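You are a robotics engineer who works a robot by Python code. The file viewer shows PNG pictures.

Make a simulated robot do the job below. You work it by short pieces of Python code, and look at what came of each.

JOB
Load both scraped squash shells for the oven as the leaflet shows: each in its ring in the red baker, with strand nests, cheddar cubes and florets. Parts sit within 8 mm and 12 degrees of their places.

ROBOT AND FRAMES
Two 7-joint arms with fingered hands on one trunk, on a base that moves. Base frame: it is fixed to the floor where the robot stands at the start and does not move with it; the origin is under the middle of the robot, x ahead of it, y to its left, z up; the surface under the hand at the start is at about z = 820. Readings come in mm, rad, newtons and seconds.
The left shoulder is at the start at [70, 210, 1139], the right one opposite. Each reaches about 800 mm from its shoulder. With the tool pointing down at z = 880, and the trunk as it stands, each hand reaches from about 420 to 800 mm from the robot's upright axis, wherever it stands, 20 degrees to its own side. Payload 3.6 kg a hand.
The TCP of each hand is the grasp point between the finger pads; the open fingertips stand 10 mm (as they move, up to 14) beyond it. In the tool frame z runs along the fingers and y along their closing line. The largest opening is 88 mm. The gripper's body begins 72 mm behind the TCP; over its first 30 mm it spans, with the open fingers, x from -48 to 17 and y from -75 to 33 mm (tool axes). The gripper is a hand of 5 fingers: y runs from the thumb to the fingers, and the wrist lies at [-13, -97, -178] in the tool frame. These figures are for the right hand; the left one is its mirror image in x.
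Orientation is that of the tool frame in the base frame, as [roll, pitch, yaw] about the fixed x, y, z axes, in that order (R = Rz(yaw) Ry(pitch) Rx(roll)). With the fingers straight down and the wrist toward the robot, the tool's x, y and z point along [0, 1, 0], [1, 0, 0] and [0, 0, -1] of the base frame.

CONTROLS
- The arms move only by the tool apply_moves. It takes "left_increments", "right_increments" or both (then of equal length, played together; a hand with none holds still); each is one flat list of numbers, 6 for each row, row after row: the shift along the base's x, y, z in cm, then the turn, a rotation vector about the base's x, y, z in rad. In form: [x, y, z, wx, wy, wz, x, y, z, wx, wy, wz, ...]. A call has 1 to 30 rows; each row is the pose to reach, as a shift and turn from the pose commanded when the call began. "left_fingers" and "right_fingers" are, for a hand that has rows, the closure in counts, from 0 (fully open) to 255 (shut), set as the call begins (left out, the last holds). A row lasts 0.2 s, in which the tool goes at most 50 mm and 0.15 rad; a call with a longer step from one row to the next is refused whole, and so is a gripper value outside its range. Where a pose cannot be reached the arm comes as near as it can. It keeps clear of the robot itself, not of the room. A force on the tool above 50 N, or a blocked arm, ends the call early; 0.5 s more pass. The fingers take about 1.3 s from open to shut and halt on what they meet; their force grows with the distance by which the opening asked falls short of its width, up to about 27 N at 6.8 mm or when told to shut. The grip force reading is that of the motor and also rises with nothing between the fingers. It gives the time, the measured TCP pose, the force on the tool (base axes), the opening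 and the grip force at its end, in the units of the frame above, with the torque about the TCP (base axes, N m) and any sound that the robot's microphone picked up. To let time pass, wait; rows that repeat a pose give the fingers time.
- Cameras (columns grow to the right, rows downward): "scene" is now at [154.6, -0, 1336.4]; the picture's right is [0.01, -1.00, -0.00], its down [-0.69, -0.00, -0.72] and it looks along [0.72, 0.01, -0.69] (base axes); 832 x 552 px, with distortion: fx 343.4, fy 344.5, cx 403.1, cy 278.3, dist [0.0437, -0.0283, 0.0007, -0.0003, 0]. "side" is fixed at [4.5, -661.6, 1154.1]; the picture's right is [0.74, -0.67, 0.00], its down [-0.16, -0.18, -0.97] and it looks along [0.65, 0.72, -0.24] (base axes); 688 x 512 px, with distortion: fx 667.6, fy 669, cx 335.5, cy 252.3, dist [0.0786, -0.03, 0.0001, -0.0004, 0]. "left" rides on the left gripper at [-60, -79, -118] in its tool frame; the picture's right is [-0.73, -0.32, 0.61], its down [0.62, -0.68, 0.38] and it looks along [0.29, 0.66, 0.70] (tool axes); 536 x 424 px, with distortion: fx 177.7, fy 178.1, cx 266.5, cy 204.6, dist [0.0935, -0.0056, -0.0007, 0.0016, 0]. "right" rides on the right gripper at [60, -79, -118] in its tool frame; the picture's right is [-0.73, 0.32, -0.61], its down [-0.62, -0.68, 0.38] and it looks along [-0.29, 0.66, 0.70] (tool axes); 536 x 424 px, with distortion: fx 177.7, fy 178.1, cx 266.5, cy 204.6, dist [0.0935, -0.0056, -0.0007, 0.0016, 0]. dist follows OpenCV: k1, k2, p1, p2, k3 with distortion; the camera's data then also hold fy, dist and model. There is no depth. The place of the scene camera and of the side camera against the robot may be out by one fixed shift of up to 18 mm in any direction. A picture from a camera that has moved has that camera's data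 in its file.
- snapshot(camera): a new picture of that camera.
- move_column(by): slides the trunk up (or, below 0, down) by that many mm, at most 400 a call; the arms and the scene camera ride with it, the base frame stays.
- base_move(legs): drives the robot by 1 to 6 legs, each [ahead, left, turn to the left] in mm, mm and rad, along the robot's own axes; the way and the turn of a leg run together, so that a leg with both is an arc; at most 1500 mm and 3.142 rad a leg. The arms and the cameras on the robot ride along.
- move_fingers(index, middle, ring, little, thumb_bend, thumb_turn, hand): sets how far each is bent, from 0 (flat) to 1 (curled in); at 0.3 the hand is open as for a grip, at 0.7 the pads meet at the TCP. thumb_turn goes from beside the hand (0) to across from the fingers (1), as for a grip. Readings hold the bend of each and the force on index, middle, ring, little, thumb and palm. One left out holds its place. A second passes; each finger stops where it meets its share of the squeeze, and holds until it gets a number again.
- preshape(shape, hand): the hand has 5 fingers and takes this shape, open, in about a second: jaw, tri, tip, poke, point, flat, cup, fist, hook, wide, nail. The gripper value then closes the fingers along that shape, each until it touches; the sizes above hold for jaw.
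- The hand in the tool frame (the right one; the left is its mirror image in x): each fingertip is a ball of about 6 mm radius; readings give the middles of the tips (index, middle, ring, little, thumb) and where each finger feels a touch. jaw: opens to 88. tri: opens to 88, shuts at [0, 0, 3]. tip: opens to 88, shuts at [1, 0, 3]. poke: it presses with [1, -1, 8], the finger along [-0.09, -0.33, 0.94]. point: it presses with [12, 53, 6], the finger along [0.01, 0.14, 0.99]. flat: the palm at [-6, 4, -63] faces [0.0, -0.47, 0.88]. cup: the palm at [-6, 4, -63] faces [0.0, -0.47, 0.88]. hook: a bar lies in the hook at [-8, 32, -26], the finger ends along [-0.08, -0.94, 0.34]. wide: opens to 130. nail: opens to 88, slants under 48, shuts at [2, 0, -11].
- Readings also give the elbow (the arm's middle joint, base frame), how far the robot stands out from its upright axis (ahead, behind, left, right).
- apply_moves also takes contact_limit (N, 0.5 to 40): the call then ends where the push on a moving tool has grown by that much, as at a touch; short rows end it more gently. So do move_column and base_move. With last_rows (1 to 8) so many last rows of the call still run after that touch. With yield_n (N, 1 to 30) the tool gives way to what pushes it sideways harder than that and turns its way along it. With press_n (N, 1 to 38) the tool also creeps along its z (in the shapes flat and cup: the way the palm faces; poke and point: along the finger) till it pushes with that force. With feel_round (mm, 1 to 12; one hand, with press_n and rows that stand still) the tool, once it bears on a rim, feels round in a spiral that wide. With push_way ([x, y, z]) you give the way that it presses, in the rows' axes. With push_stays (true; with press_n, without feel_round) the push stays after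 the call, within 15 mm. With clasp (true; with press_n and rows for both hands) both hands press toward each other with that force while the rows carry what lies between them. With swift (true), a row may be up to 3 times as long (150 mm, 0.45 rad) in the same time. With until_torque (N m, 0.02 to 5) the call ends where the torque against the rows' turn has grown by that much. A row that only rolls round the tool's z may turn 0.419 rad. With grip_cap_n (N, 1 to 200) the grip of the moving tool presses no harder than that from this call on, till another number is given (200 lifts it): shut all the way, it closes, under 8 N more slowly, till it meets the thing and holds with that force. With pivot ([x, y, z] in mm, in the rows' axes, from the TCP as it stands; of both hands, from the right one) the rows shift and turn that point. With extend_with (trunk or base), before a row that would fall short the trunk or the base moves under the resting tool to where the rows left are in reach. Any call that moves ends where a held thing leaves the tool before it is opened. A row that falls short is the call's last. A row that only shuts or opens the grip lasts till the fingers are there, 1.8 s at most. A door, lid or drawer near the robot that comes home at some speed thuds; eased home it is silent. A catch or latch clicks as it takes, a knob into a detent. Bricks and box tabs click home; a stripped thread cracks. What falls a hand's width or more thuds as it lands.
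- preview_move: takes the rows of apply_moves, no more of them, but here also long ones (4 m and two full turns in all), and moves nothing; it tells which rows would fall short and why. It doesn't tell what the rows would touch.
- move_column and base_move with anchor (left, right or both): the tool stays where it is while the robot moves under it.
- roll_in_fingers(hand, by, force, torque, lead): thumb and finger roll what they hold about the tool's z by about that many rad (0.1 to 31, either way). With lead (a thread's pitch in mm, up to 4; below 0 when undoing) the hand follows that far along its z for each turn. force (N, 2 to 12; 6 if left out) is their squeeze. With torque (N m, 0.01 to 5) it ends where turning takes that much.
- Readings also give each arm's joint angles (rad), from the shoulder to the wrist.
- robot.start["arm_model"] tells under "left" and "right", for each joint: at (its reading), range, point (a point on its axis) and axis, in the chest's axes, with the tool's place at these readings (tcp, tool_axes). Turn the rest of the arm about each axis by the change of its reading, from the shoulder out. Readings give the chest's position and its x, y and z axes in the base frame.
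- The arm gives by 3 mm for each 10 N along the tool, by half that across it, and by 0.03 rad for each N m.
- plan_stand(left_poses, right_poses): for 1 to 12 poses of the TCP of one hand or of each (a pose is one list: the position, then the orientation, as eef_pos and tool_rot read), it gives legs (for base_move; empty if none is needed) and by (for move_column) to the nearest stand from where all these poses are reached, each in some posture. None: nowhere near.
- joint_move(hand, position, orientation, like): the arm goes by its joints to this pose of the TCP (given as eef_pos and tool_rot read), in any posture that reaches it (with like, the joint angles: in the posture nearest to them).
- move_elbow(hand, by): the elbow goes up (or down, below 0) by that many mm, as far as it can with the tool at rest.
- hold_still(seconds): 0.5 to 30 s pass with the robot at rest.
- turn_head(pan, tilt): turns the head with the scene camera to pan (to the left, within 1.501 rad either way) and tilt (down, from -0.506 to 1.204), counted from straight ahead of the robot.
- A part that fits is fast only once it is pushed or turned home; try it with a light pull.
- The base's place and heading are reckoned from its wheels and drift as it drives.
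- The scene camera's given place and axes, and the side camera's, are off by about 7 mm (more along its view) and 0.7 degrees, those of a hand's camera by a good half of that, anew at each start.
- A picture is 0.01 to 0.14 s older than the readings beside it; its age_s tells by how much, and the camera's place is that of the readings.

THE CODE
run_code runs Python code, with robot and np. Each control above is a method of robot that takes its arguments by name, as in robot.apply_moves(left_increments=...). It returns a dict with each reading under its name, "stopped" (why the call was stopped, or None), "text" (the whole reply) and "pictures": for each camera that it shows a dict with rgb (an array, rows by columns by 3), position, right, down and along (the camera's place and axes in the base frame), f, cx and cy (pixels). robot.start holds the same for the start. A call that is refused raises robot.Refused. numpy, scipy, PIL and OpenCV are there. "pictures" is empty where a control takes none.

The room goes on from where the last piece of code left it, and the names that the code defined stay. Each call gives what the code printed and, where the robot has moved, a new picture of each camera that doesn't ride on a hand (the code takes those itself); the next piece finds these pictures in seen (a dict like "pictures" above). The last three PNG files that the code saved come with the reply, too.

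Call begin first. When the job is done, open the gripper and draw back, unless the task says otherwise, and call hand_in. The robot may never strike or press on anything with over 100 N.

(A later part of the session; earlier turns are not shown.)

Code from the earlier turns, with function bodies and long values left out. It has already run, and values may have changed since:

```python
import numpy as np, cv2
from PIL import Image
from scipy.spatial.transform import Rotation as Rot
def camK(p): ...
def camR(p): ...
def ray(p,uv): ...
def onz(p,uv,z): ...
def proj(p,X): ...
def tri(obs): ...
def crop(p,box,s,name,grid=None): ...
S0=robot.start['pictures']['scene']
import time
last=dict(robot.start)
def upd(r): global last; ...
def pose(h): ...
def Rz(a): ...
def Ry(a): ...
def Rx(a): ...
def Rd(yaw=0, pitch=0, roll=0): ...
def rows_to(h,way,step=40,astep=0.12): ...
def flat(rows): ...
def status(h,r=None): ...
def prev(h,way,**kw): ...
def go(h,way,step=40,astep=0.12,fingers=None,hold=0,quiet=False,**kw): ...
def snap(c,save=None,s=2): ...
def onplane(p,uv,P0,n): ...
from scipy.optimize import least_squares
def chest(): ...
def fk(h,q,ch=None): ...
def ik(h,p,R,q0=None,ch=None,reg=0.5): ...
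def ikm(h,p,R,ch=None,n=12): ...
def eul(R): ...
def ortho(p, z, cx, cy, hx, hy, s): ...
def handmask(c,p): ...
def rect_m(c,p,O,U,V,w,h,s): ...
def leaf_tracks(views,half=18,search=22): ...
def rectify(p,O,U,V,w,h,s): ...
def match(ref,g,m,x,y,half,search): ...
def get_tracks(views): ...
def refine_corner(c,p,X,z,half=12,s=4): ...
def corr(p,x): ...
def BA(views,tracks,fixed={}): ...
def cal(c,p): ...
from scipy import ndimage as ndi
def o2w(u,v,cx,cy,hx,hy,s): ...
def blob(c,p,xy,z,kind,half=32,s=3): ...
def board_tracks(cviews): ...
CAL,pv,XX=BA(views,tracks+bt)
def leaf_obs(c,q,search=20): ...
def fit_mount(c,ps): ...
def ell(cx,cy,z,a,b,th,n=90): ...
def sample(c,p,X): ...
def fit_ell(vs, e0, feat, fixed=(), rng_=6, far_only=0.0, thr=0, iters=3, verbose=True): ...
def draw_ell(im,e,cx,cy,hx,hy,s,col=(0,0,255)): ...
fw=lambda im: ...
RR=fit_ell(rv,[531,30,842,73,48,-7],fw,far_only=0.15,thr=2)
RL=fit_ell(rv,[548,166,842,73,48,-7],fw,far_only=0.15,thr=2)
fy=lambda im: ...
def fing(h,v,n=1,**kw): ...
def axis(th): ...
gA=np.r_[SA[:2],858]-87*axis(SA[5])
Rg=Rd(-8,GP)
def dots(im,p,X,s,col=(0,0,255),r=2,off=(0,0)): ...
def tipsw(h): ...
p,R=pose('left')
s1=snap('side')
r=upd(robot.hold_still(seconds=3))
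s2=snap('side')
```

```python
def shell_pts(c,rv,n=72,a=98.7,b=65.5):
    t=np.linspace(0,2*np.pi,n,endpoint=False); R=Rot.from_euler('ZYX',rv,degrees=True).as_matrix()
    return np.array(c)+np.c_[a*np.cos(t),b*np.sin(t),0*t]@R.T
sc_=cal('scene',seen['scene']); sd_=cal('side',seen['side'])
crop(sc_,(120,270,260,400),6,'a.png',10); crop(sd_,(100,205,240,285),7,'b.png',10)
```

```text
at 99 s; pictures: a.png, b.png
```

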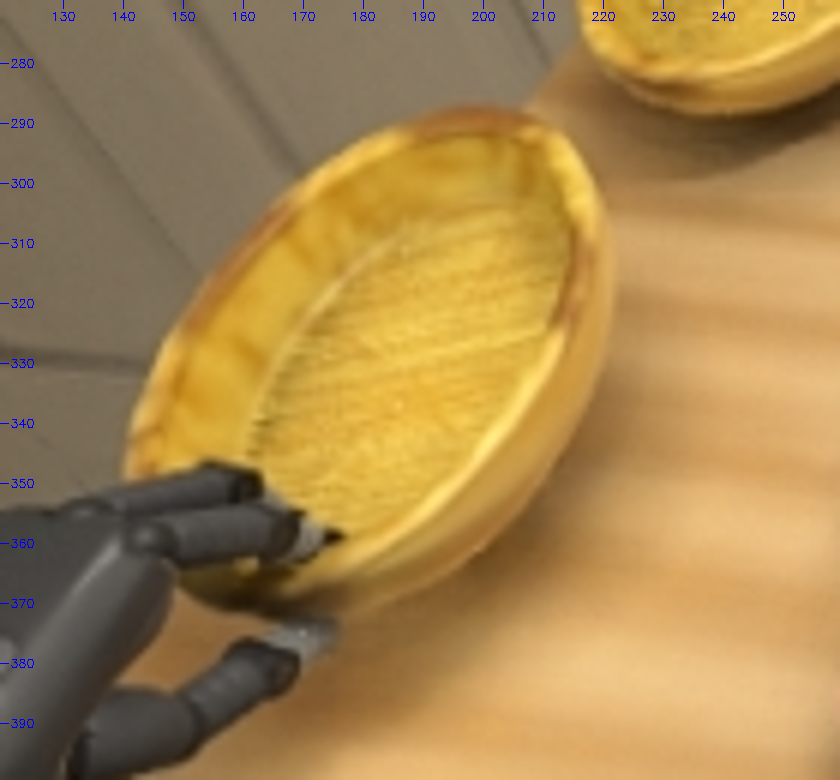

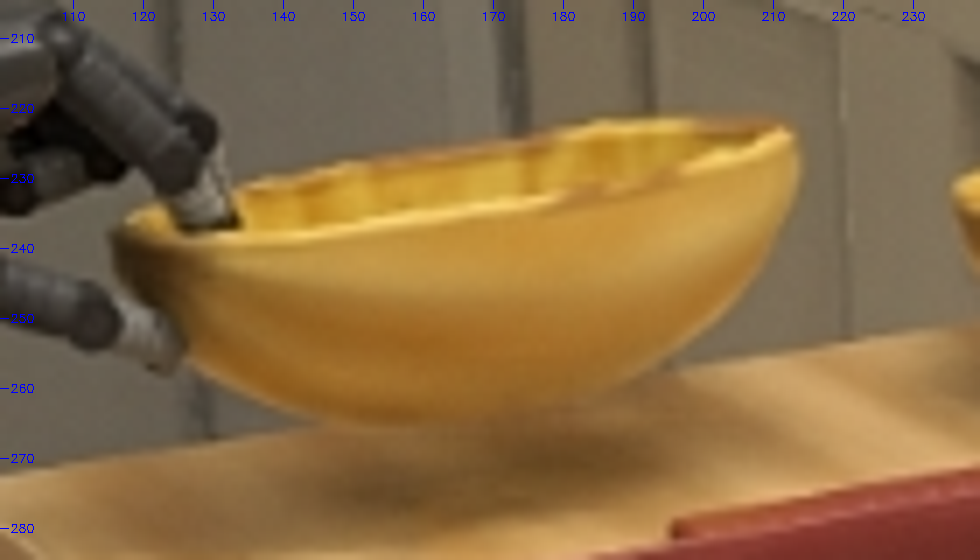

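```python
def fit_rim_pts(obs,x0):
    def f(x):
        P=shell_pts(x[:3],x[3:],720); out=[]
        for p,uv in obs:
            U=proj(p,P); d=np.linalg.norm(np.array(uv)[:,None]-U[None],axis=2).min(1); out.append(d)
        return np.concatenate(out)
    s=least_squares(f,x0,diff_step=None,x_scale=[1,1,1,.5,.5,.5]); print('rim',s.x,'rms',np.sqrt(np.mean(s.fun**2))); return s.x
u1=[(120+x/6-.5,270+y/6-.5) for x,y in [(122,470),(135,390),(195,290),(290,185),(400,122),(480,103),(560,130),(598,210),(590,290),(545,390),(480,485),(400,555),(310,595)]]
u2=[(100+x/7-.5,205+y/7-.5) for x,y in [(110,228),(250,183),(420,153),(640,118),(790,128),(740,160),(620,200),(450,222),(280,247),(170,245)]]
xs=fit_rim_pts([(sc_,u1),(sd_,u2)],[555,425,897,10,0,0])
print(tipsw('left'))
p,R=pose('left')
r=go('left',[(p+[8,-25,-6],Rd(-16,41))],step=4,astep=0.02,hold=5); print(last['left_fingertips'],last.get('left_touch'),last.get('left_mean force'))
crop(snap('side'),(60,195,270,300),5,'b.png')
```

```text
rim [550.6 418.5 898.8  12.9   0.4  -4.7] rms 0.4843683208528473
[[475.1 399.  887.3]
 [475.3 413.  886.8]
 [432.4 432.7 923.3]
 [430.4 443.6 925.5]
 [460.1 402.8 876.3]]
left t=102.3 pos=[475.2 380.2 877.4] z=[0.63, -0.182, -0.755] yaw=-15.9 F=[-0.1, 0.3, -2.4] T=[0.11, 0.25, -0.02] w=2.6 gf=27.1 ff=[14.0, 19.8, 0.1, 0.0, 35.6, 0.0] stopped=None
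[[-6.0, 4.1, 3.0], [5.4, 11.3, 4.4], [20.7, -2.4, -54.5], [31.3, -3.5, -58.5], [8.4, -7.6, 0.2]] [[-5.3, 2.2, 0.8], [8.3, 7.8, 3.4], None, None, [6.5, -6.2, 1.9]] [-0.01, -0.08, -2.79]
at 102 s; pictures: scene, side, b.png
```

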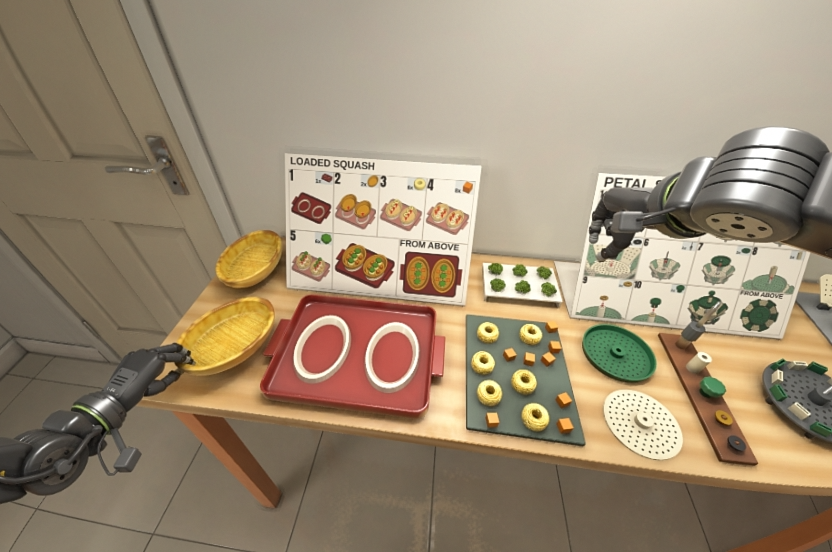

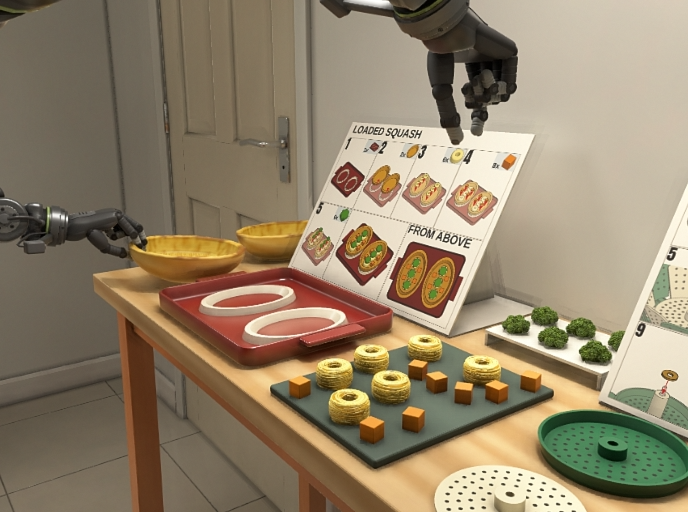

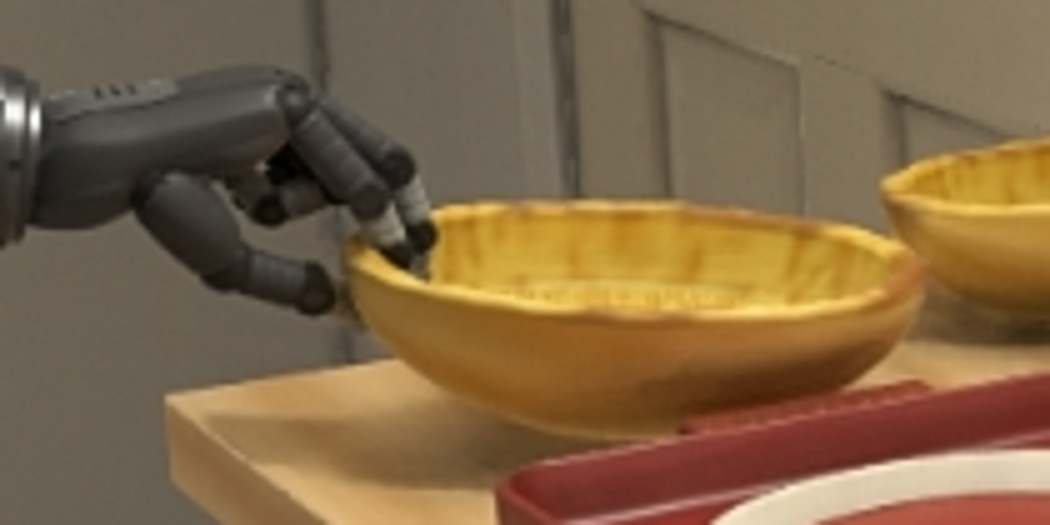

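```python
def fit_shell(vs,x0,rng_=8,iters=4,feat=None,far=-0.05,fixed=(),thr=0.5,verbose=True):
    feat=feat or fy
    x=np.array(x0,float); free=[i for i in range(6) if i not in fixed]
    for it in range(iters):
        R=Rot.from_euler('ZYX',x[3:],degrees=True).as_matrix()
        P,N=ell(0,0,0,98.7,65.5,0); P=x[:3]+P@R.T; N=N@R.T
        ds=np.arange(-rng_,rng_+.01,0.25); obs=[]
        for c,p in vs:
            im,m=sample(c,p,P[:,None,:]+N[:,None,:]*ds[None,:,None])
            g=-ndi.gaussian_filter1d(feat(im),3,axis=1,order=1,mode='nearest'); j=g.argmax(1)
            v=P-np.array(p['position']); v/=np.linalg.norm(v,axis=1,keepdims=True)
            ok=m.all(1)&(j>1)&(j<len(ds)-2)&(g.max(1)>thr)&((v*N).sum(1)>far)
            obs.append((p,proj(p,(P+N*ds[j][:,None])[ok]) if ok.any() else None))
        def f(y):
            xx=x.copy(); xx[free]=y; R=Rot.from_euler('ZYX',xx[3:],degrees=True).as_matrix(); out=[]
            for p,uv in obs:
                if uv is None: continue
                Q=(onplane(p,uv,xx[:3],R[:,2])-xx[:3])@R; u,w=Q[:,0],Q[:,1]
                r=np.hypot(u/98.7,w/65.5); out.append((r-1)*r/np.hypot(u/98.7**2,w/65.5**2))
            return np.concatenate(out)
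        s=least_squares(f,x[free],loss='cauchy',f_scale=1); x[free]=s.x
    if verbose: print('shell',x,'n',[0 if o[1] is None else len(o[1]) for o in obs],'med',round(float(np.median(abs(s.fun))),2))
    return x
r=go('left',[((474,400,874),Rd(-4,41)),((474,402,866),Rd(-2,39))],step=3,astep=0.02,hold=2); print(last['left_fingertips'],last.get('left_touch'),last.get('left_mean force'))
crop(snap('side'),(60,195,270,300),5,'b.png')
```

```text
left t=105.7 pos=[474.9 401.4 869.2] z=[0.638, -0.021, -0.77] yaw=-2.6 F=[0.4, -2.7, 4.1] T=[0.26, -0.11, -0.13] w=0.3 gf=27.2 ff=[23.9, 6.2, 0.0, 0.1, 30.3, 0.1] stopped=None
[[-5.7, 6.7, 3.3], [7.6, -6.4, -3.2], [20.7, -2.4, -54.5], [31.3, -3.5, -58.5], [-20.9, -0.7, -0.3]] [[-8.9, 4.4, 2.2], [5.8, -10.4, -2.2], None, None, [-17.0, 0.9, -2.8]] [0.15, -1.96, 3.43]
at 106 s; pictures: scene, side, b.png
```

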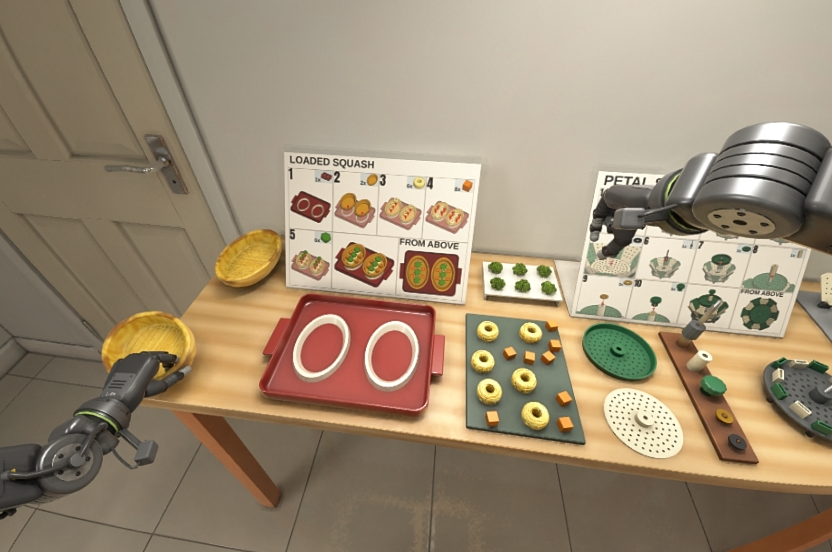

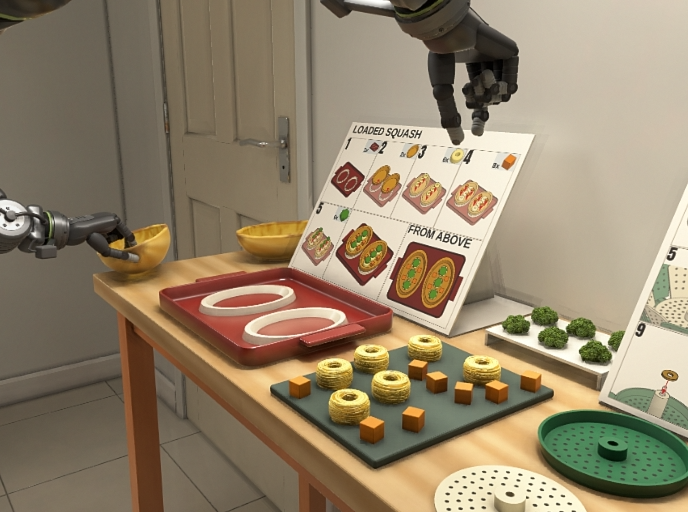

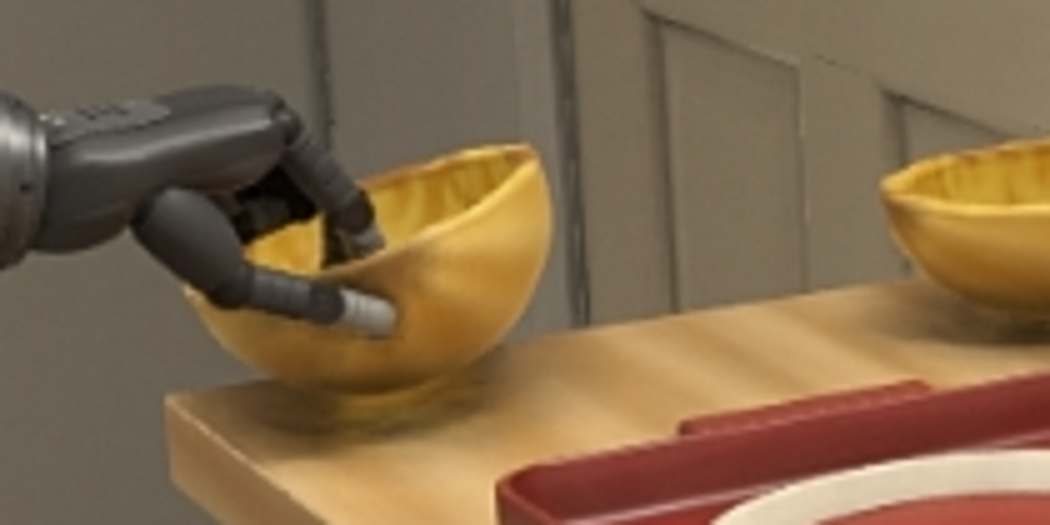

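```python
sc_=cal('scene',seen['scene']); sd_=cal('side',seen['side'])
crop(sc_,(85,290,225,420),6,'a.png',10); crop(sd_,(80,210,200,295),8,'b.png',10)
s0=cal('scene',S0)
print('table corner',onz(s0,(97,375),820),onz(s0,(205,255),820),onz(s0,(150,318),820),onz(s0,(420,425),820))
print(tipsw('left'))
```

```text
table corner [[445.6 506.3 820. ]] [[751.7 459.9 820. ]] [[566.3 484.3 820. ]] [[366.5 -22.1 820. ]]
[[481.9 395.4 870.9]
 [468.2 409.3 867.6]
 [439.1 423.3 909.7]
 [436.2 434.1 912.2]
 [473.3 380.5 868.9]]
at 106 s; pictures: a.png, b.png
```

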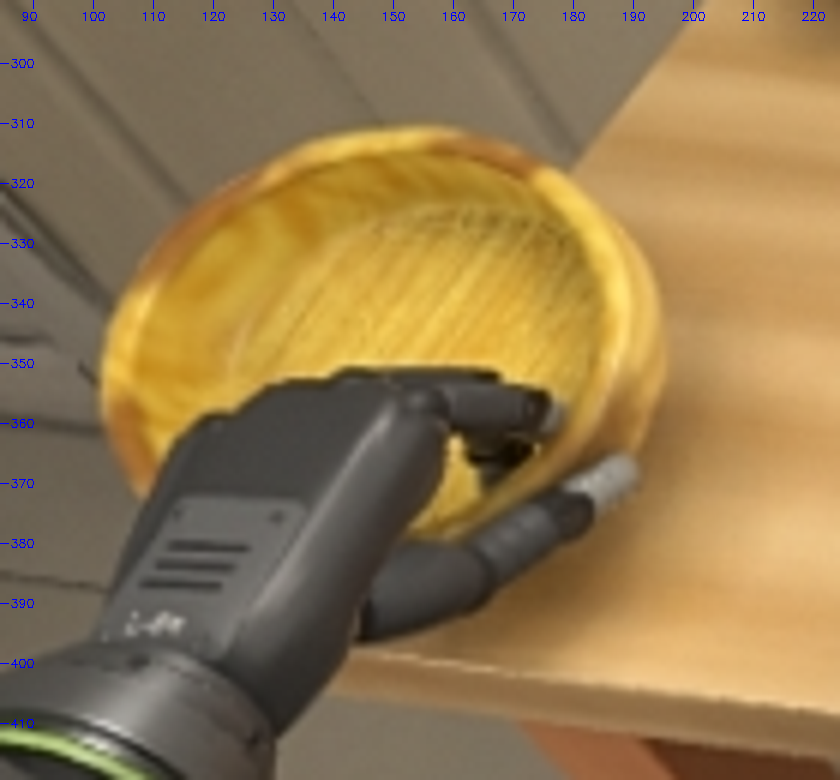

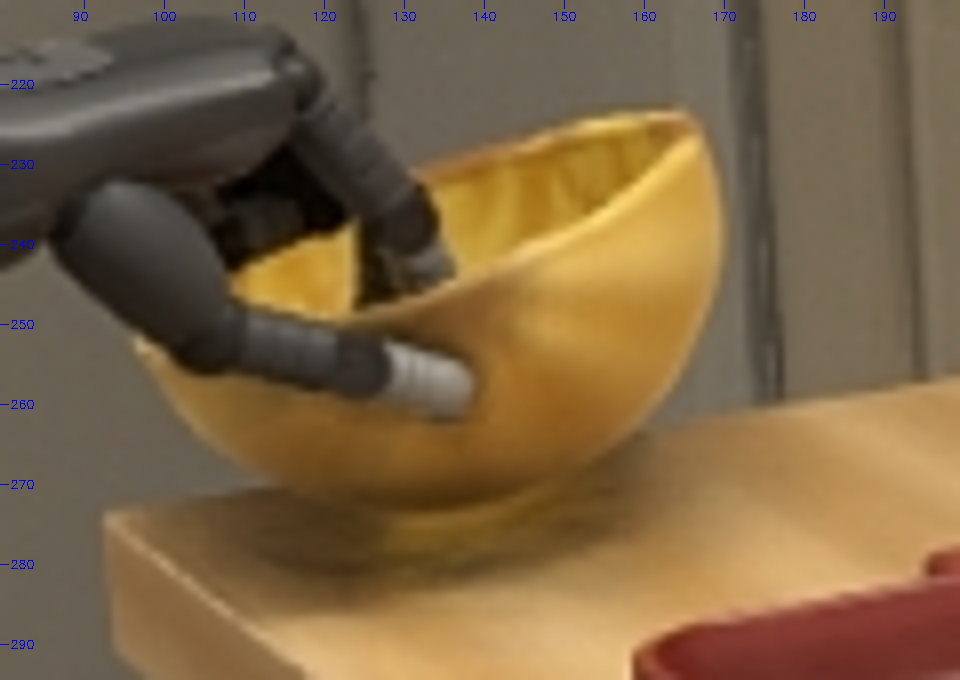

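```python
u1=[(85+x/6-.5,290+y/6-.5) for x,y in [(140,495),(100,390),(125,305),(200,210),(300,145),(420,126),(540,160),(615,235),(628,320),(590,420),(530,490),(460,535)]]
u2=[(80+x/8-.5,210+y/8-.5) for x,y in [(135,343),(240,268),(420,176),(560,122),(670,108),(700,125),(660,185),(580,238),(470,285),(350,322)]]
xs=fit_rim_pts([(sc_,u1),(sd_,u2)],[505,470,885,65,0,20])
xs=fit_rim_pts([(sc_,u1),(sd_,u2)],[505,470,885,65,0,-20])
Rs=Rot.from_euler('ZYX',xs[3:],degrees=True).as_matrix(); print('base centre',xs[:3]-53*Rs[:,2],'com',xs[:3]-30*Rs[:,2], Rs*100)
```

```text
rim [511.5 470.3 880.6  67.2   5.3 -18.3] rms 0.6276624801569723
rim [511.5 470.5 880.5  68.5   5.7 -18.8] rms 0.6087446888084929
base centre [525.5 459.6 830.6] com [519.4 464.3 852.2] [[ 36.5 -89.2 -26.5]
 [ 92.6  31.7  20.6]
 [-10.  -32.1  94.2]]
at 106 s; pictures: none, as the robot has not moved
```

```python
p,R=pose('left')
r=go('left',[(p+[5,-45,-1],None)],step=3,hold=2,fingers=255,grip_cap_n=10); print(last['left_fingertips'],last.get('left_touch'),last.get('left_mean force'))
crop(snap('side'),(60,195,270,300),5,'b.png')
```

```text
left t=109.4 pos=[478.5 359.3 866. ] z=[0.63, -0.025, -0.777] yaw=-1.8 F=[0.7, 0.2, -0.6] T=[0.0, 0.06, 0.04] w=0.3 gf=10.4 ff=[12.9, 0.4, 0.0, 0.0, 13.3, 0.0] stopped=None
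[[-6.2, 7.8, 3.9], [8.2, -0.3, 0.5], [20.7, -2.4, -54.5], [31.3, -3.5, -58.5], [-19.9, -4.0, 0.0]] [[-7.9, 4.7, 3.3], [6.7, -6.1, -0.8], None, None, [-15.9, -1.2, 1.4]] [0.25, 0.42, -1.2]
at 109 s; pictures: scene, side, b.png
```

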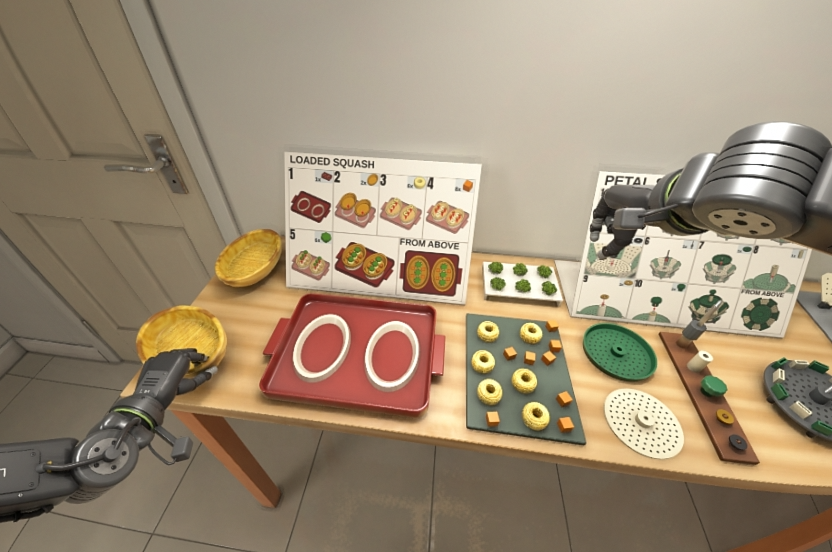

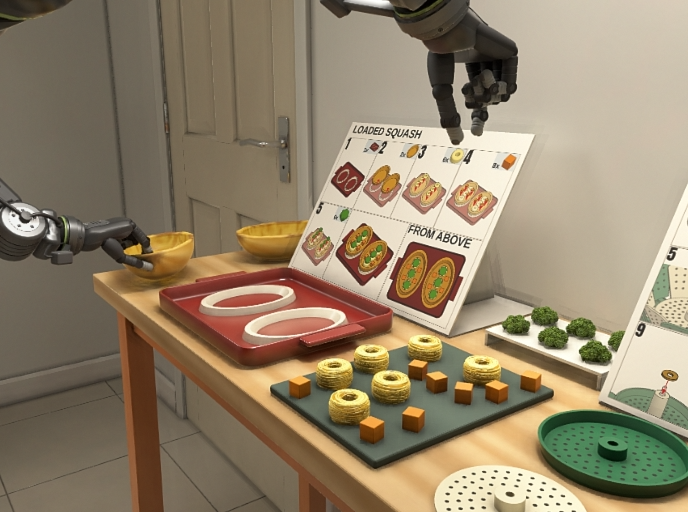

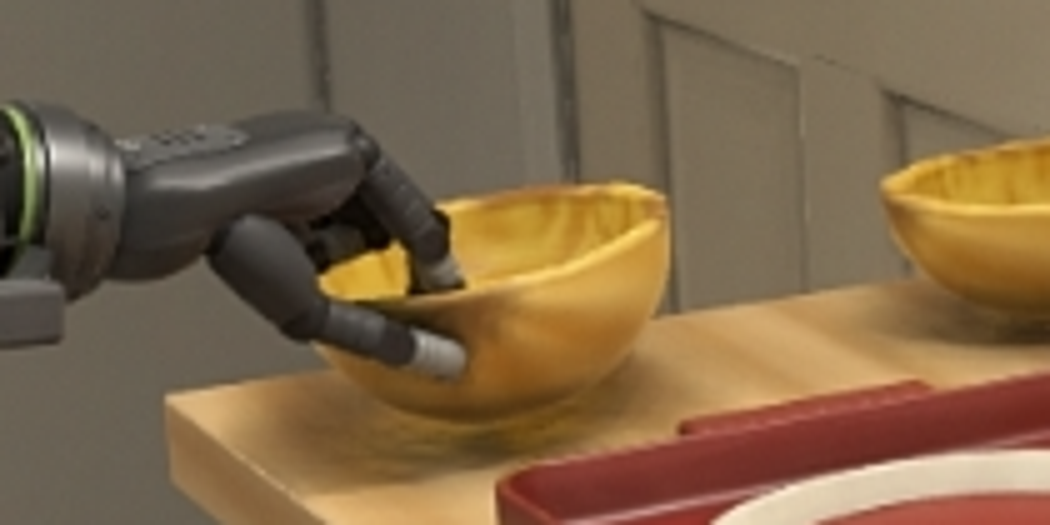

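```python
r=go('left',[((468,378,862),Rd(-8,36)),((460,398,861),Rd(-14,35)),((458,412,860),Rd(-18,35))],step=3,astep=0.02,hold=2,fingers=255,grip_cap_n=5); print(last['left_fingertips'],last.get('left_touch'),last.get('left_mean force'))
crop(snap('side'),(60,195,270,300),5,'b.png')
```

```text
left t=116.1 pos=[457.2 410.3 860.4] z=[0.541, -0.18, -0.822] yaw=-18.1 F=[0.1, -0.8, 1.6] T=[-0.02, 0.02, -0.03] w=3.1 gf=4.4 ff=[5.1, 4.7, 0.0, 0.1, 8.8, 0.0] stopped=None
[[-6.6, 8.7, 3.3], [8.2, 7.6, 4.4], [19.9, -4.0, -53.3], [31.4, -5.3, -58.2], [-9.6, -9.4, 3.5]] [[-8.5, 4.9, 3.6], [8.0, 3.8, 3.6], None, None, [-8.3, -6.1, 3.3]] [0.23, -1.23, 1.46]
at 116 s; pictures: scene, side, b.png
```

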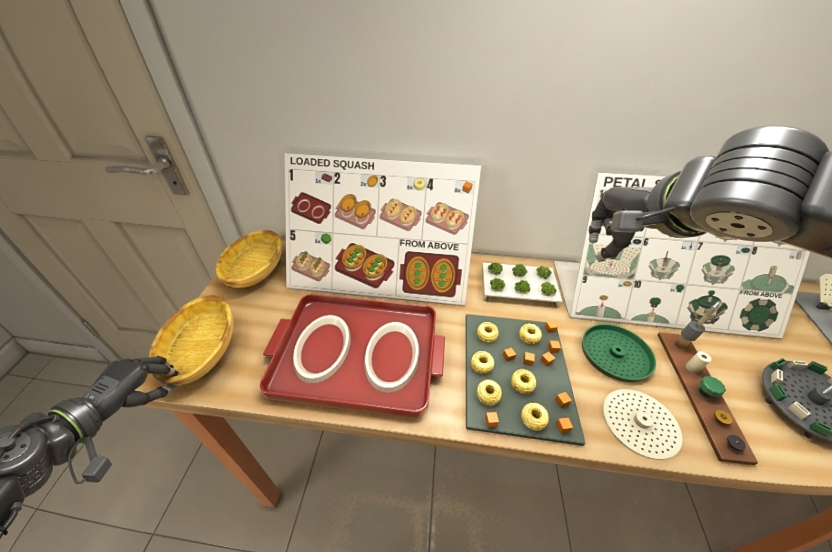

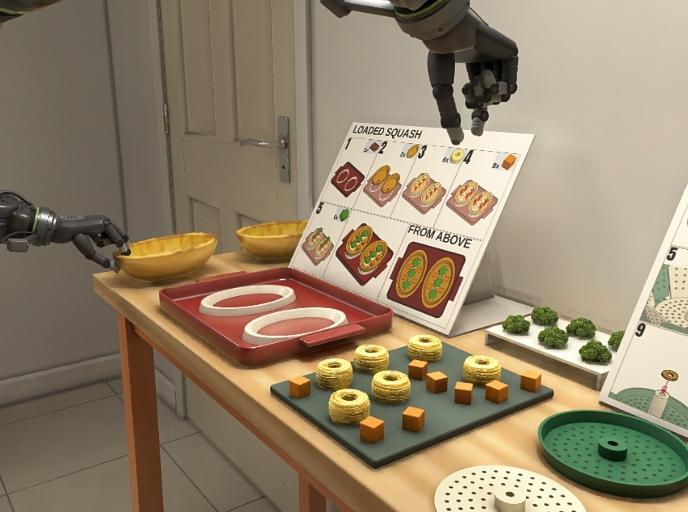

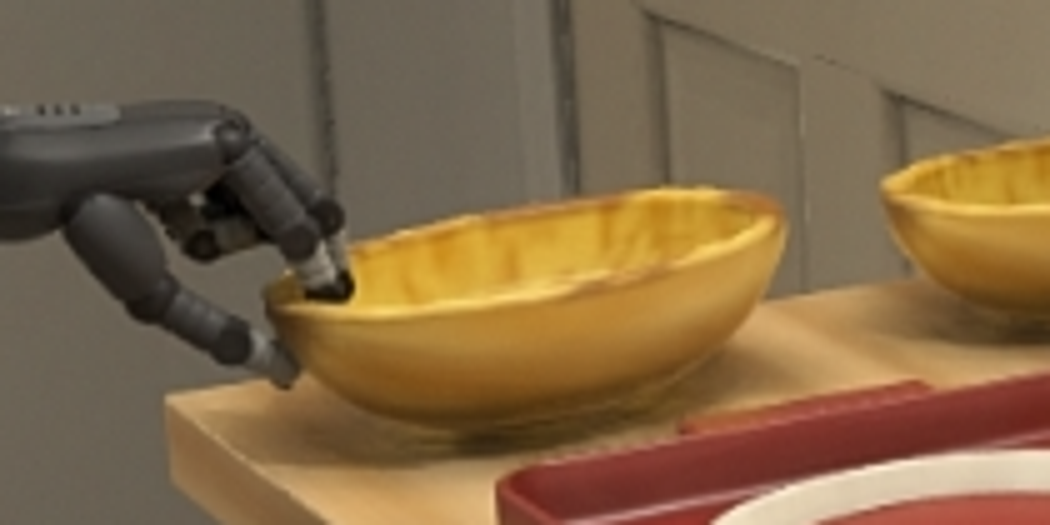

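```python
p,R=pose('left')
go('left',[(p+[0,0,2],None)],fingers=130,hold=3)
go('left',[(p-Rd(-10,22)[:,2]*65,None)],step=10)
go('left',[((560,430,1000),Rd(-50,5))],step=30,hold=2)
print(last['left_joint angles'],last['left_elbow'])
A3=cal('left',snap('left')); sc_=cal('scene',snap('scene')); sd_=cal('side',snap('side'))
xs=fit_shell([('left',A3),('scene',sc_),('side',sd_)],[543,415,873,3,0,0],fixed=(4,5))
im=ortho(A3,xs[2],xs[0],xs[1],120,90,3); draw_ell(im,[xs[0],xs[1],xs[2],98.7,65.5,xs[3]],xs[0],xs[1],120,90,3)
im2=ortho(sc_,xs[2],xs[0],xs[1],120,90,3); draw_ell(im2,[xs[0],xs[1],xs[2],98.7,65.5,xs[3]],xs[0],xs[1],120,90,3)
Image.fromarray(np.hstack([im,im2])).save('a.png')
```

```text
left t=117.6 pos=[456.2 410.5 862.5] z=[0.544, -0.177, -0.82] yaw=-17.9 F=[0.2, -0.7, 0.2] T=[-0.02, 0.01, 0.03] w=41.0 gf=0.2 ff=[0.0, 0.0, 0.0, 0.1, 0.1, 0.0] stopped=None
left t=119.6 pos=[434.3 414.4 919.1] z=[0.544, -0.177, -0.82] yaw=-17.9 F=[-0.3, -0.1, 0.2] T=[0.0, 0.01, 0.02] w=42.5 gf=0.1 ff=[0.1, 0.1, 0.0, 0.0, 0.0, 0.0] stopped=None
left t=121.7 pos=[ 561.5  430.8 1001.5] z=[0.06, -0.066, -0.996] yaw=-50.2 F=[-0.3, 0.2, 0.7] T=[0.03, -0.02, -0.04] w=42.5 gf=0.0 ff=[0.0, 0.0, 0.0, 0.0, 0.0, 0.0] stopped=None
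[-1.002, 2.15, 0.394, 1.169, -0.126, 0.873, 1.628] [232.8, 461.0, 1282.8]
shell [545.2 405.7 871.6   3.3   0.    0. ] n [52, 51, 39] med 2.03
at 122 s; pictures: scene, side, a.png
```

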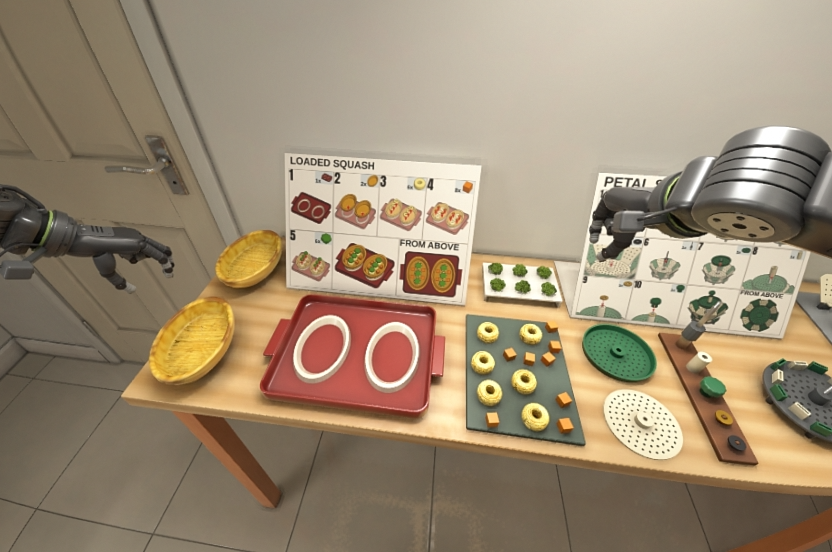

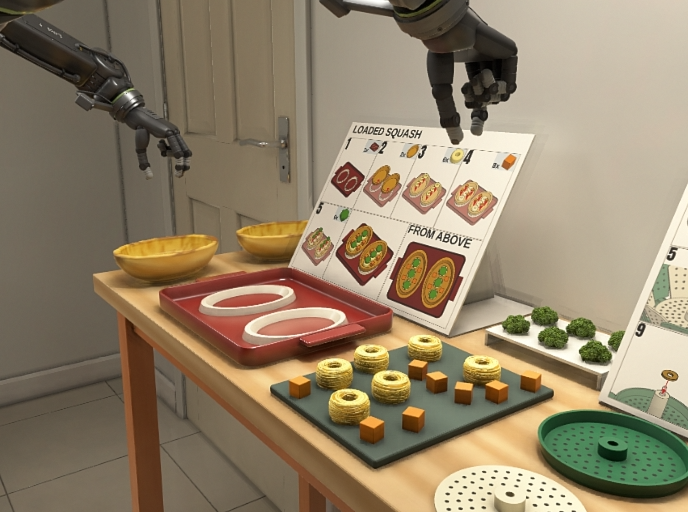

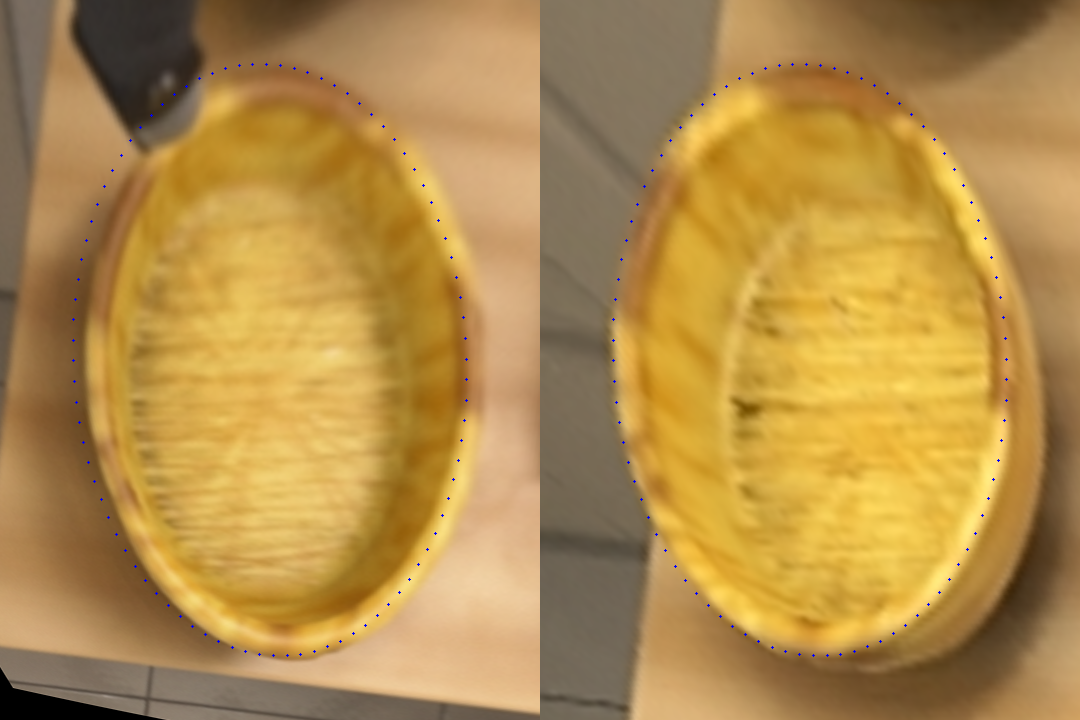

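```python
def side_grasp(c,th,phi,zrim,pitch=15,depth=14):
    # phi: parametric angle on the rim (90 = left side, -90 = right side)
    a,b=87.5,58.3
    t=np.radians(phi); loc=np.array([a*np.cos(t),b*np.sin(t),0]); n=np.array([np.cos(t)/a,np.sin(t)/b,0]); n/=np.linalg.norm(n)
    yaw=th+np.degrees(np.arctan2(-n[1],-n[0])); R=Rd(yaw,pitch)
    P=np.r_[c[:2],zrim-depth]+Rz(th)@loc
    return P-3*R[:,2],R
c0,A0=np.array([2,0,1135.]),np.eye(3)
t=time.time()
for bx,by,dz in [(0,220,0),(0,220,70),(50,220,0),(50,220,70)]:
    ch=(c0+[bx,by,dz],A0); print('base',bx,by,dz)
    for h,phi,q0 in [('left',90,[1.6,0.8,-1.9,1.4,2.0,-0.9,-0.9]),('right',-90,[1.6,0.8,-1.9,1.4,2.0,-0.9,-0.9])]:
        out=[]; q=q0
        for c,th,z in [((544,403),3,875),((544,403),0,930),(RL,-7,930),(RR,-7,930),(RR,-7,879)]:
            P,R=side_grasp(np.array(c),th,phi,z,pitch=12)
            q,e,m=ik(h,P,R,q,ch); out.append((round(e,1),round(m,2)))
        print('  ',h,[(float(a),float(b)) for a,b in out],np.round(q,2).tolist())
print(time.time()-t)
```

```text
base 0 220 0
   left [(0.0, 0.32), (0.0, 0.22), (0.0, 0.4), (0.0, 0.42), (0.0, 0.43)] [1.46, 0.06, -1.8, 0.97, 2.43, -0.81, -1.21]
   right [(0.0, 0.52), (0.0, 0.58), (0.0, 0.54), (0.0, 0.35), (0.0, 0.4)] [1.44, 1.02, -1.75, 1.38, 2.47, -1.01, -1.48]
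base 0 220 70
   left [(0.0, 0.35), (0.0, 0.27), (0.0, 0.41), (0.0, 0.43), (0.0, 0.39)] [1.3, -0.01, -1.78, 0.78, 2.42, -0.82, -1.35]
   right [(0.0, 0.45), (0.0, 0.54), (0.0, 0.6), (0.0, 0.39), (0.0, 0.42)] [1.21, 0.95, -1.62, 1.25, 2.42, -0.99, -1.59]
base 50 220 0
   left [(0.0, 0.41), (0.0, 0.32), (0.0, 0.42), (0.0, 0.44), (0.0, 0.46)] [1.53, 0.16, -1.9, 1.3, 2.4, -0.61, -1.06]
   right [(0.0, 0.63), (0.0, 0.67), (0.0, 0.64), (0.0, 0.39), (0.0, 0.47)] [1.39, 1.18, -1.7, 1.62, 2.37, -0.95, -1.4]
base 50 220 70
   left [(0.0, 0.45), (0.0, 0.38), (0.0, 0.5), (0.0, 0.53), (0.0, 0.52)] [1.35, 0.12, -1.86, 1.16, 2.32, -0.62, -1.16]
   right [(0.0, 0.58), (0.0, 0.64), (0.0, 0.7), (0.0, 0.48), (0.0, 0.48)] [1.19, 1.1, -1.64, 1.51, 2.38, -0.89, -1.55]
7.043346405029297
at 122 s; pictures: none, as the robot has not moved
```

```python
p=np.array([500,300,1050.]); R=Rd(-55,10)
q,e,m=ik('left',p,R,[1.6,0.8,-1.9,1.4,2.0,-0.9,-0.6]); print(np.round(q,2).tolist(),e,m)
go('left',[((500,380,1060),Rd(-50,8))])
r=upd(robot.joint_move(hand='left',position=p.tolist(),orientation=eul(R),like=q.tolist())); status('left'); print(last['left_joint angles'])
upd(robot.preshape(shape='tri',hand='right'))
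go('right',[((500,-240,1050),Rd(55,10))]); print(last['right_joint angles'])
r=upd(robot.base_move(legs=[[40,220,0]])); print(last['robot x, y, heading'],last['chest position'],r['stopped']); status('left'); status('right')
PR=snap('right'); PL=snap('left'); PS=snap('scene')
Image.fromarray(np.hstack([PL['rgb'],PR['rgb']])).save('a.png')
```

```text
[1.72, 1.36, -1.76, 1.8, 2.11, -0.85, -0.74] 0.000942585554390645 0.5665405514315996
left t=122.9 pos=[ 499.8  380.5 1058.3] z=[0.084, -0.107, -0.991] yaw=-50.0 F=[0.3, -0.6, -0.4] T=[-0.01, 0.0, 0.01] w=42.5 gf=0.0 ff=[0.0, 0.0, 0.1, 0.0, 0.0, 0.1] stopped=None
left t=126.6 pos=[ 500.7  299.8 1048.6] z=[0.097, -0.137, -0.986] yaw=-54.8 F=[0.0, -0.5, -0.9] T=[-0.01, 0.02, 0.0] w=42.5 gf=0.2 ff=[0.1, 0.0, 0.0, 0.0, 0.0, 0.0] stopped=None
[1.492, 1.374, -1.508, 1.806, 2.044, -0.878, -0.707]
right t=129.9 pos=[ 500.5 -237.9 1050.4] z=[0.099, 0.141, -0.985] yaw=55.2 F=[0.2, -0.1, -0.1] T=[0.01, -0.01, -0.03] w=83.2 gf=0.0 ff=[0.0, 0.0, 0.0, 0.1, 0.0, 0.1] stopped=None
[1.881, 1.272, -1.97, 1.92, 2.007, -0.688, -0.541]
[35.4, 218.0, 0.006] [42.1, 220.9, 1219.8] None
left t=132.1 pos=[ 539.2  521.7 1049.4] z=[0.098, -0.138, -0.985] yaw=-54.6 F=[-0.3, 1.0, -0.3] T=[-0.02, 0.0, 0.01] w=42.5 gf=0.1 ff=[0.0, 0.1, 0.0, 0.1, 0.1, 0.0] stopped=None
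right t=132.1 pos=[ 540.3  -15.9 1050.4] z=[0.098, 0.14, -0.985] yaw=55.3 F=[0.3, 0.1, -0.5] T=[0.0, -0.01, 0.01] w=83.2 gf=0.1 ff=[0.1, 0.0, 0.0, 0.0, 0.0, 0.0] stopped=None
at 132 s; pictures: scene, side, a.png
```

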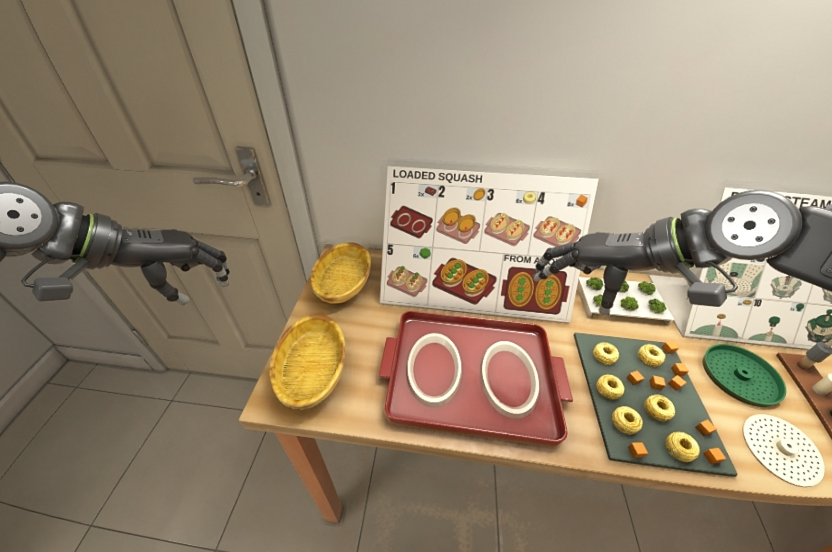

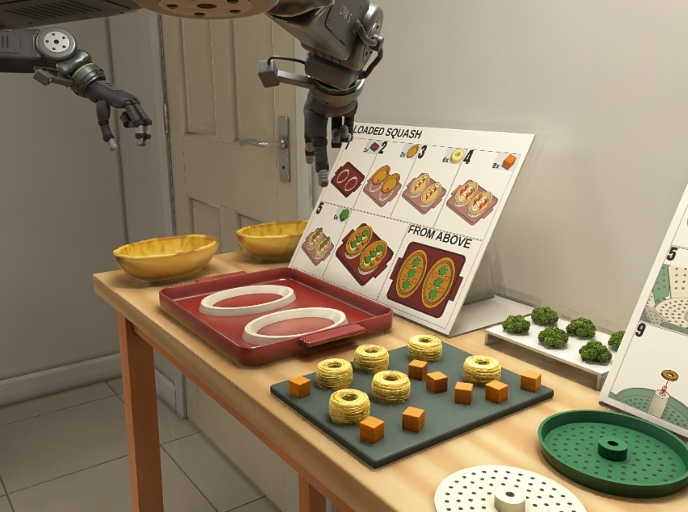

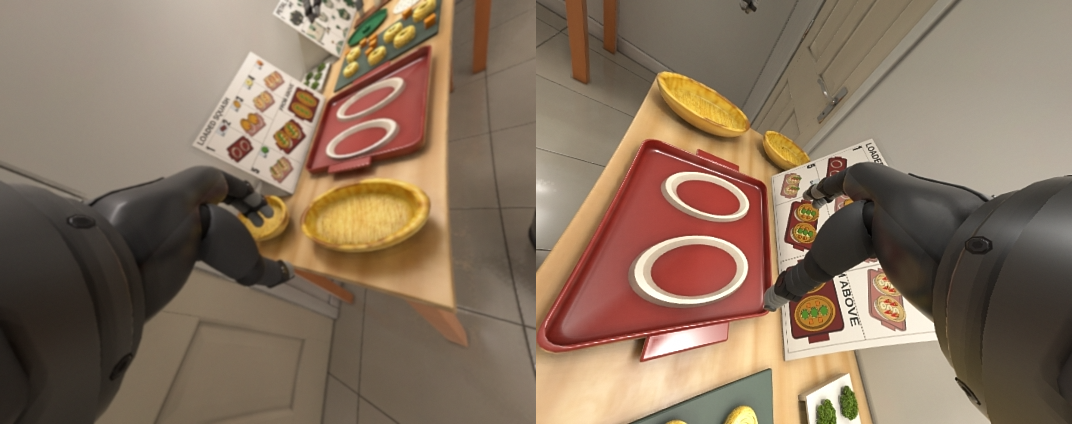

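```python
W=np.zeros(3)  # world = Rz(W[2] deg)*odom + W[:2]
def w_apply(q,w):
    Rw=Rz(w[2]); q=dict(q); q['position']=Rw@np.array(q['position'])+[w[0],w[1],0]
    for k in('right','down','along'): q[k]=Rw@np.array(q[k])
    return q
def cal(c,p,w=None):
    q=corr(p,CAL[c])
    return q if c=='side' else w_apply(q,W if w is None else w)
def pose(h):
    Rw=Rz(W[2]); return Rw@np.array(last[h+'_eef_pos'],float)+[W[0],W[1],0], Rw@Rot.from_euler('xyz',last[h+'_tool_rot']).as_matrix()
def chest():
    Rw=Rz(W[2]); return Rw@np.array(last['chest position'],float)+[W[0],W[1],0], Rw@np.array(last['chest axes'],float).T
def to_odom(p,R):
    Rw=Rz(W[2]); return Rw.T@(np.array(p,float)-[W[0],W[1],0]), Rw.T@R
def path(h,way,step=40,astep=0.12,ns=None):
    pc,Rc=pose(h); out=[]; cnt=[]
    for k,(p,R) in enumerate(way):
        p=pc if p is None else np.array(p,float); R=Rc if R is None else R
        rv=Rot.from_matrix(R@Rc.T).as_rotvec()
        n=int(max(1,np.ceil(np.linalg.norm(p-pc)/step),np.ceil(np.linalg.norm(rv)/astep))) if ns is None else ns[k]
        cnt.append(n)
        for i in range(1,n+1): out.append((pc+(p-pc)*i/n,Rot.from_rotvec(rv*i/n).as_matrix()@Rc))
        pc,Rc=p,R
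    return out,cnt
def rows_of(h,pl):
    p0,R0_=pose(h); Rw=Rz(W[2])
    return [list(Rw.T@(p-p0)/10)+list(Rw.T@Rot.from_matrix(R@R0_.T).as_rotvec()) for p,R in pl]
def rows_to(h,way,step=40,astep=0.12): return rows_of(h,path(h,way,step,astep)[0])
def rows2(wl,wr,step,astep):
    ns=np.maximum(path('left',wl,step,astep)[1],path('right',wr,step,astep)[1])
    return rows_of('left',path('left',wl,ns=ns)[0]),rows_of('right',path('right',wr,ns=ns)[0])
def go2(wl,wr,step=40,astep=0.12,fl=None,fr=None,hold=0,**kw):
    a,b=rows2(wl,wr,step,astep); a+=[a[-1]]*hold; b+=[b[-1]]*hold; assert len(a)<=30,len(a)
    k=dict(left_increments=flat(a),right_increments=flat(b))
    if fl is not None: k['left_fingers']=int(fl)
    if fr is not None: k['right_fingers']=int(fr)
    r=upd(robot.apply_moves(**k,**kw)); status('left'); status('right'); return r
def prev2(wl,wr):
    a,b=rows2(wl,wr,100,0.3); r=robot.preview_move(left_increments=flat(a),right_increments=flat(b)); print(r['text'][:700]); return 'short' not in r['text']
def relocalize(raw,iters=2):
    global W
    for it in range(iters):
        obs=[leaf_obs(c,cal(c,p),search=24) for c,p in raw]
        sc=np.array([1,1,1,.002,.002,.002]); n=len(raw)
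        def f(x):
            out=[(x[3:].reshape(-1,6)/np.array([.5,.5,.5,.6,.6,.6])).ravel()]
            for k,(c,p) in enumerate(raw):
                if len(obs[k][0]): out.append(((proj(corr(cal(c,p,x[:3]),x[3+6*k:9+6*k]*sc),obs[k][0])-obs[k][1])/0.25).ravel())
            return np.concatenate(out)
        s=least_squares(f,np.r_[W,np.zeros(6*n)],loss='soft_l1',f_scale=2); W=s.x[:3]
        print('W',np.round(W,2).tolist(),[len(o[0]) for o in obs],'rms',round(np.sqrt(np.mean(s.fun[6*n:]**2))*.25,2),'shift at baker',Rz(W[2])@[540,100,0]+[W[0],W[1],0]-[540,100,0])
    print(s.x[3:].reshape(-1,6))
go2([((600,400,1000),Rd(-35,10))],[((600,60,990),Rd(25,10))],hold=2)
PR2=snap('right'); PL2=snap('left'); PS2=snap('scene')
relocalize([('right',PR),('left',PL),('scene',PS),('right',PR2),('left',PL2)])
for c,p in [('right',PR),('right',PR2),('scene',PS)]:
    for e in (RR,RL): fit_ell([(c,cal(c,p))],e,fw,fixed=(2,3,4,5),far_only=0.15,thr=2)
print(RR,RL)
```

```text
left t=134.1 pos=[ 600.2  399.7 1000.4] z=[0.139, -0.1, -0.985] yaw=-35.0 F=[-0.5, -0.2, 0.2] T=[0.03, -0.01, 0.0] w=42.5 gf=0.0 ff=[0.1, 0.1, 0.0, 0.0, 0.1, 0.0] stopped=None
right t=134.1 pos=[599.6  57.5 991.1] z=[0.159, 0.074, -0.984] yaw=25.0 F=[0.2, -0.1, -0.1] T=[-0.02, 0.02, -0.04] w=83.2 gf=0.0 ff=[0.1, 0.0, 0.0, 0.1, 0.0, 0.0] stopped=None
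W [-0.02, 1.3, -0.05] [24, 62, 82, 44, 74] rms 0.14 shift at baker [0.1 0.8 0. ]
W [-0.01, 1.26, -0.05] [24, 62, 82, 44, 75] rms 0.13 shift at baker [0.1 0.8 0. ]
[[ 0.1 -0.1  0.7 -0.2  0.1  0.3]
 [ 0.   0.1 -0.6  0.3  0.3  0.6]
 [ 0.1  0.1  0.2  0.   0.   0.2]
 [-0.3  0.   0.2  0.5 -0.5 -0.2]
 [ 0.5 -0.7 -0.   0.3  0.4 -0.1]]
ell [533.5  26.8 834.5  75.6  51.1  -7. ] n [48] med 0.24
ell [551.2 167.9 834.   75.9  51.2  -7.2] n [46] med 0.24
ell [533.8  26.5 834.5  75.6  51.1  -7. ] n [23] med 0.08
ell [551.7 167.7 834.   75.9  51.2  -7.2] n [38] med 0.02
ell [533.8  26.7 834.5  75.6  51.1  -7. ] n [40] med 0.23
ell [551.3 168.  834.   75.9  51.2  -7.2] n [39] med 0.22
[533.7  27.  834.5  75.6  51.1  -7. ] [551.3 168.2 834.   75.9  51.2  -7.2]
at 134 s; pictures: scene, side
```

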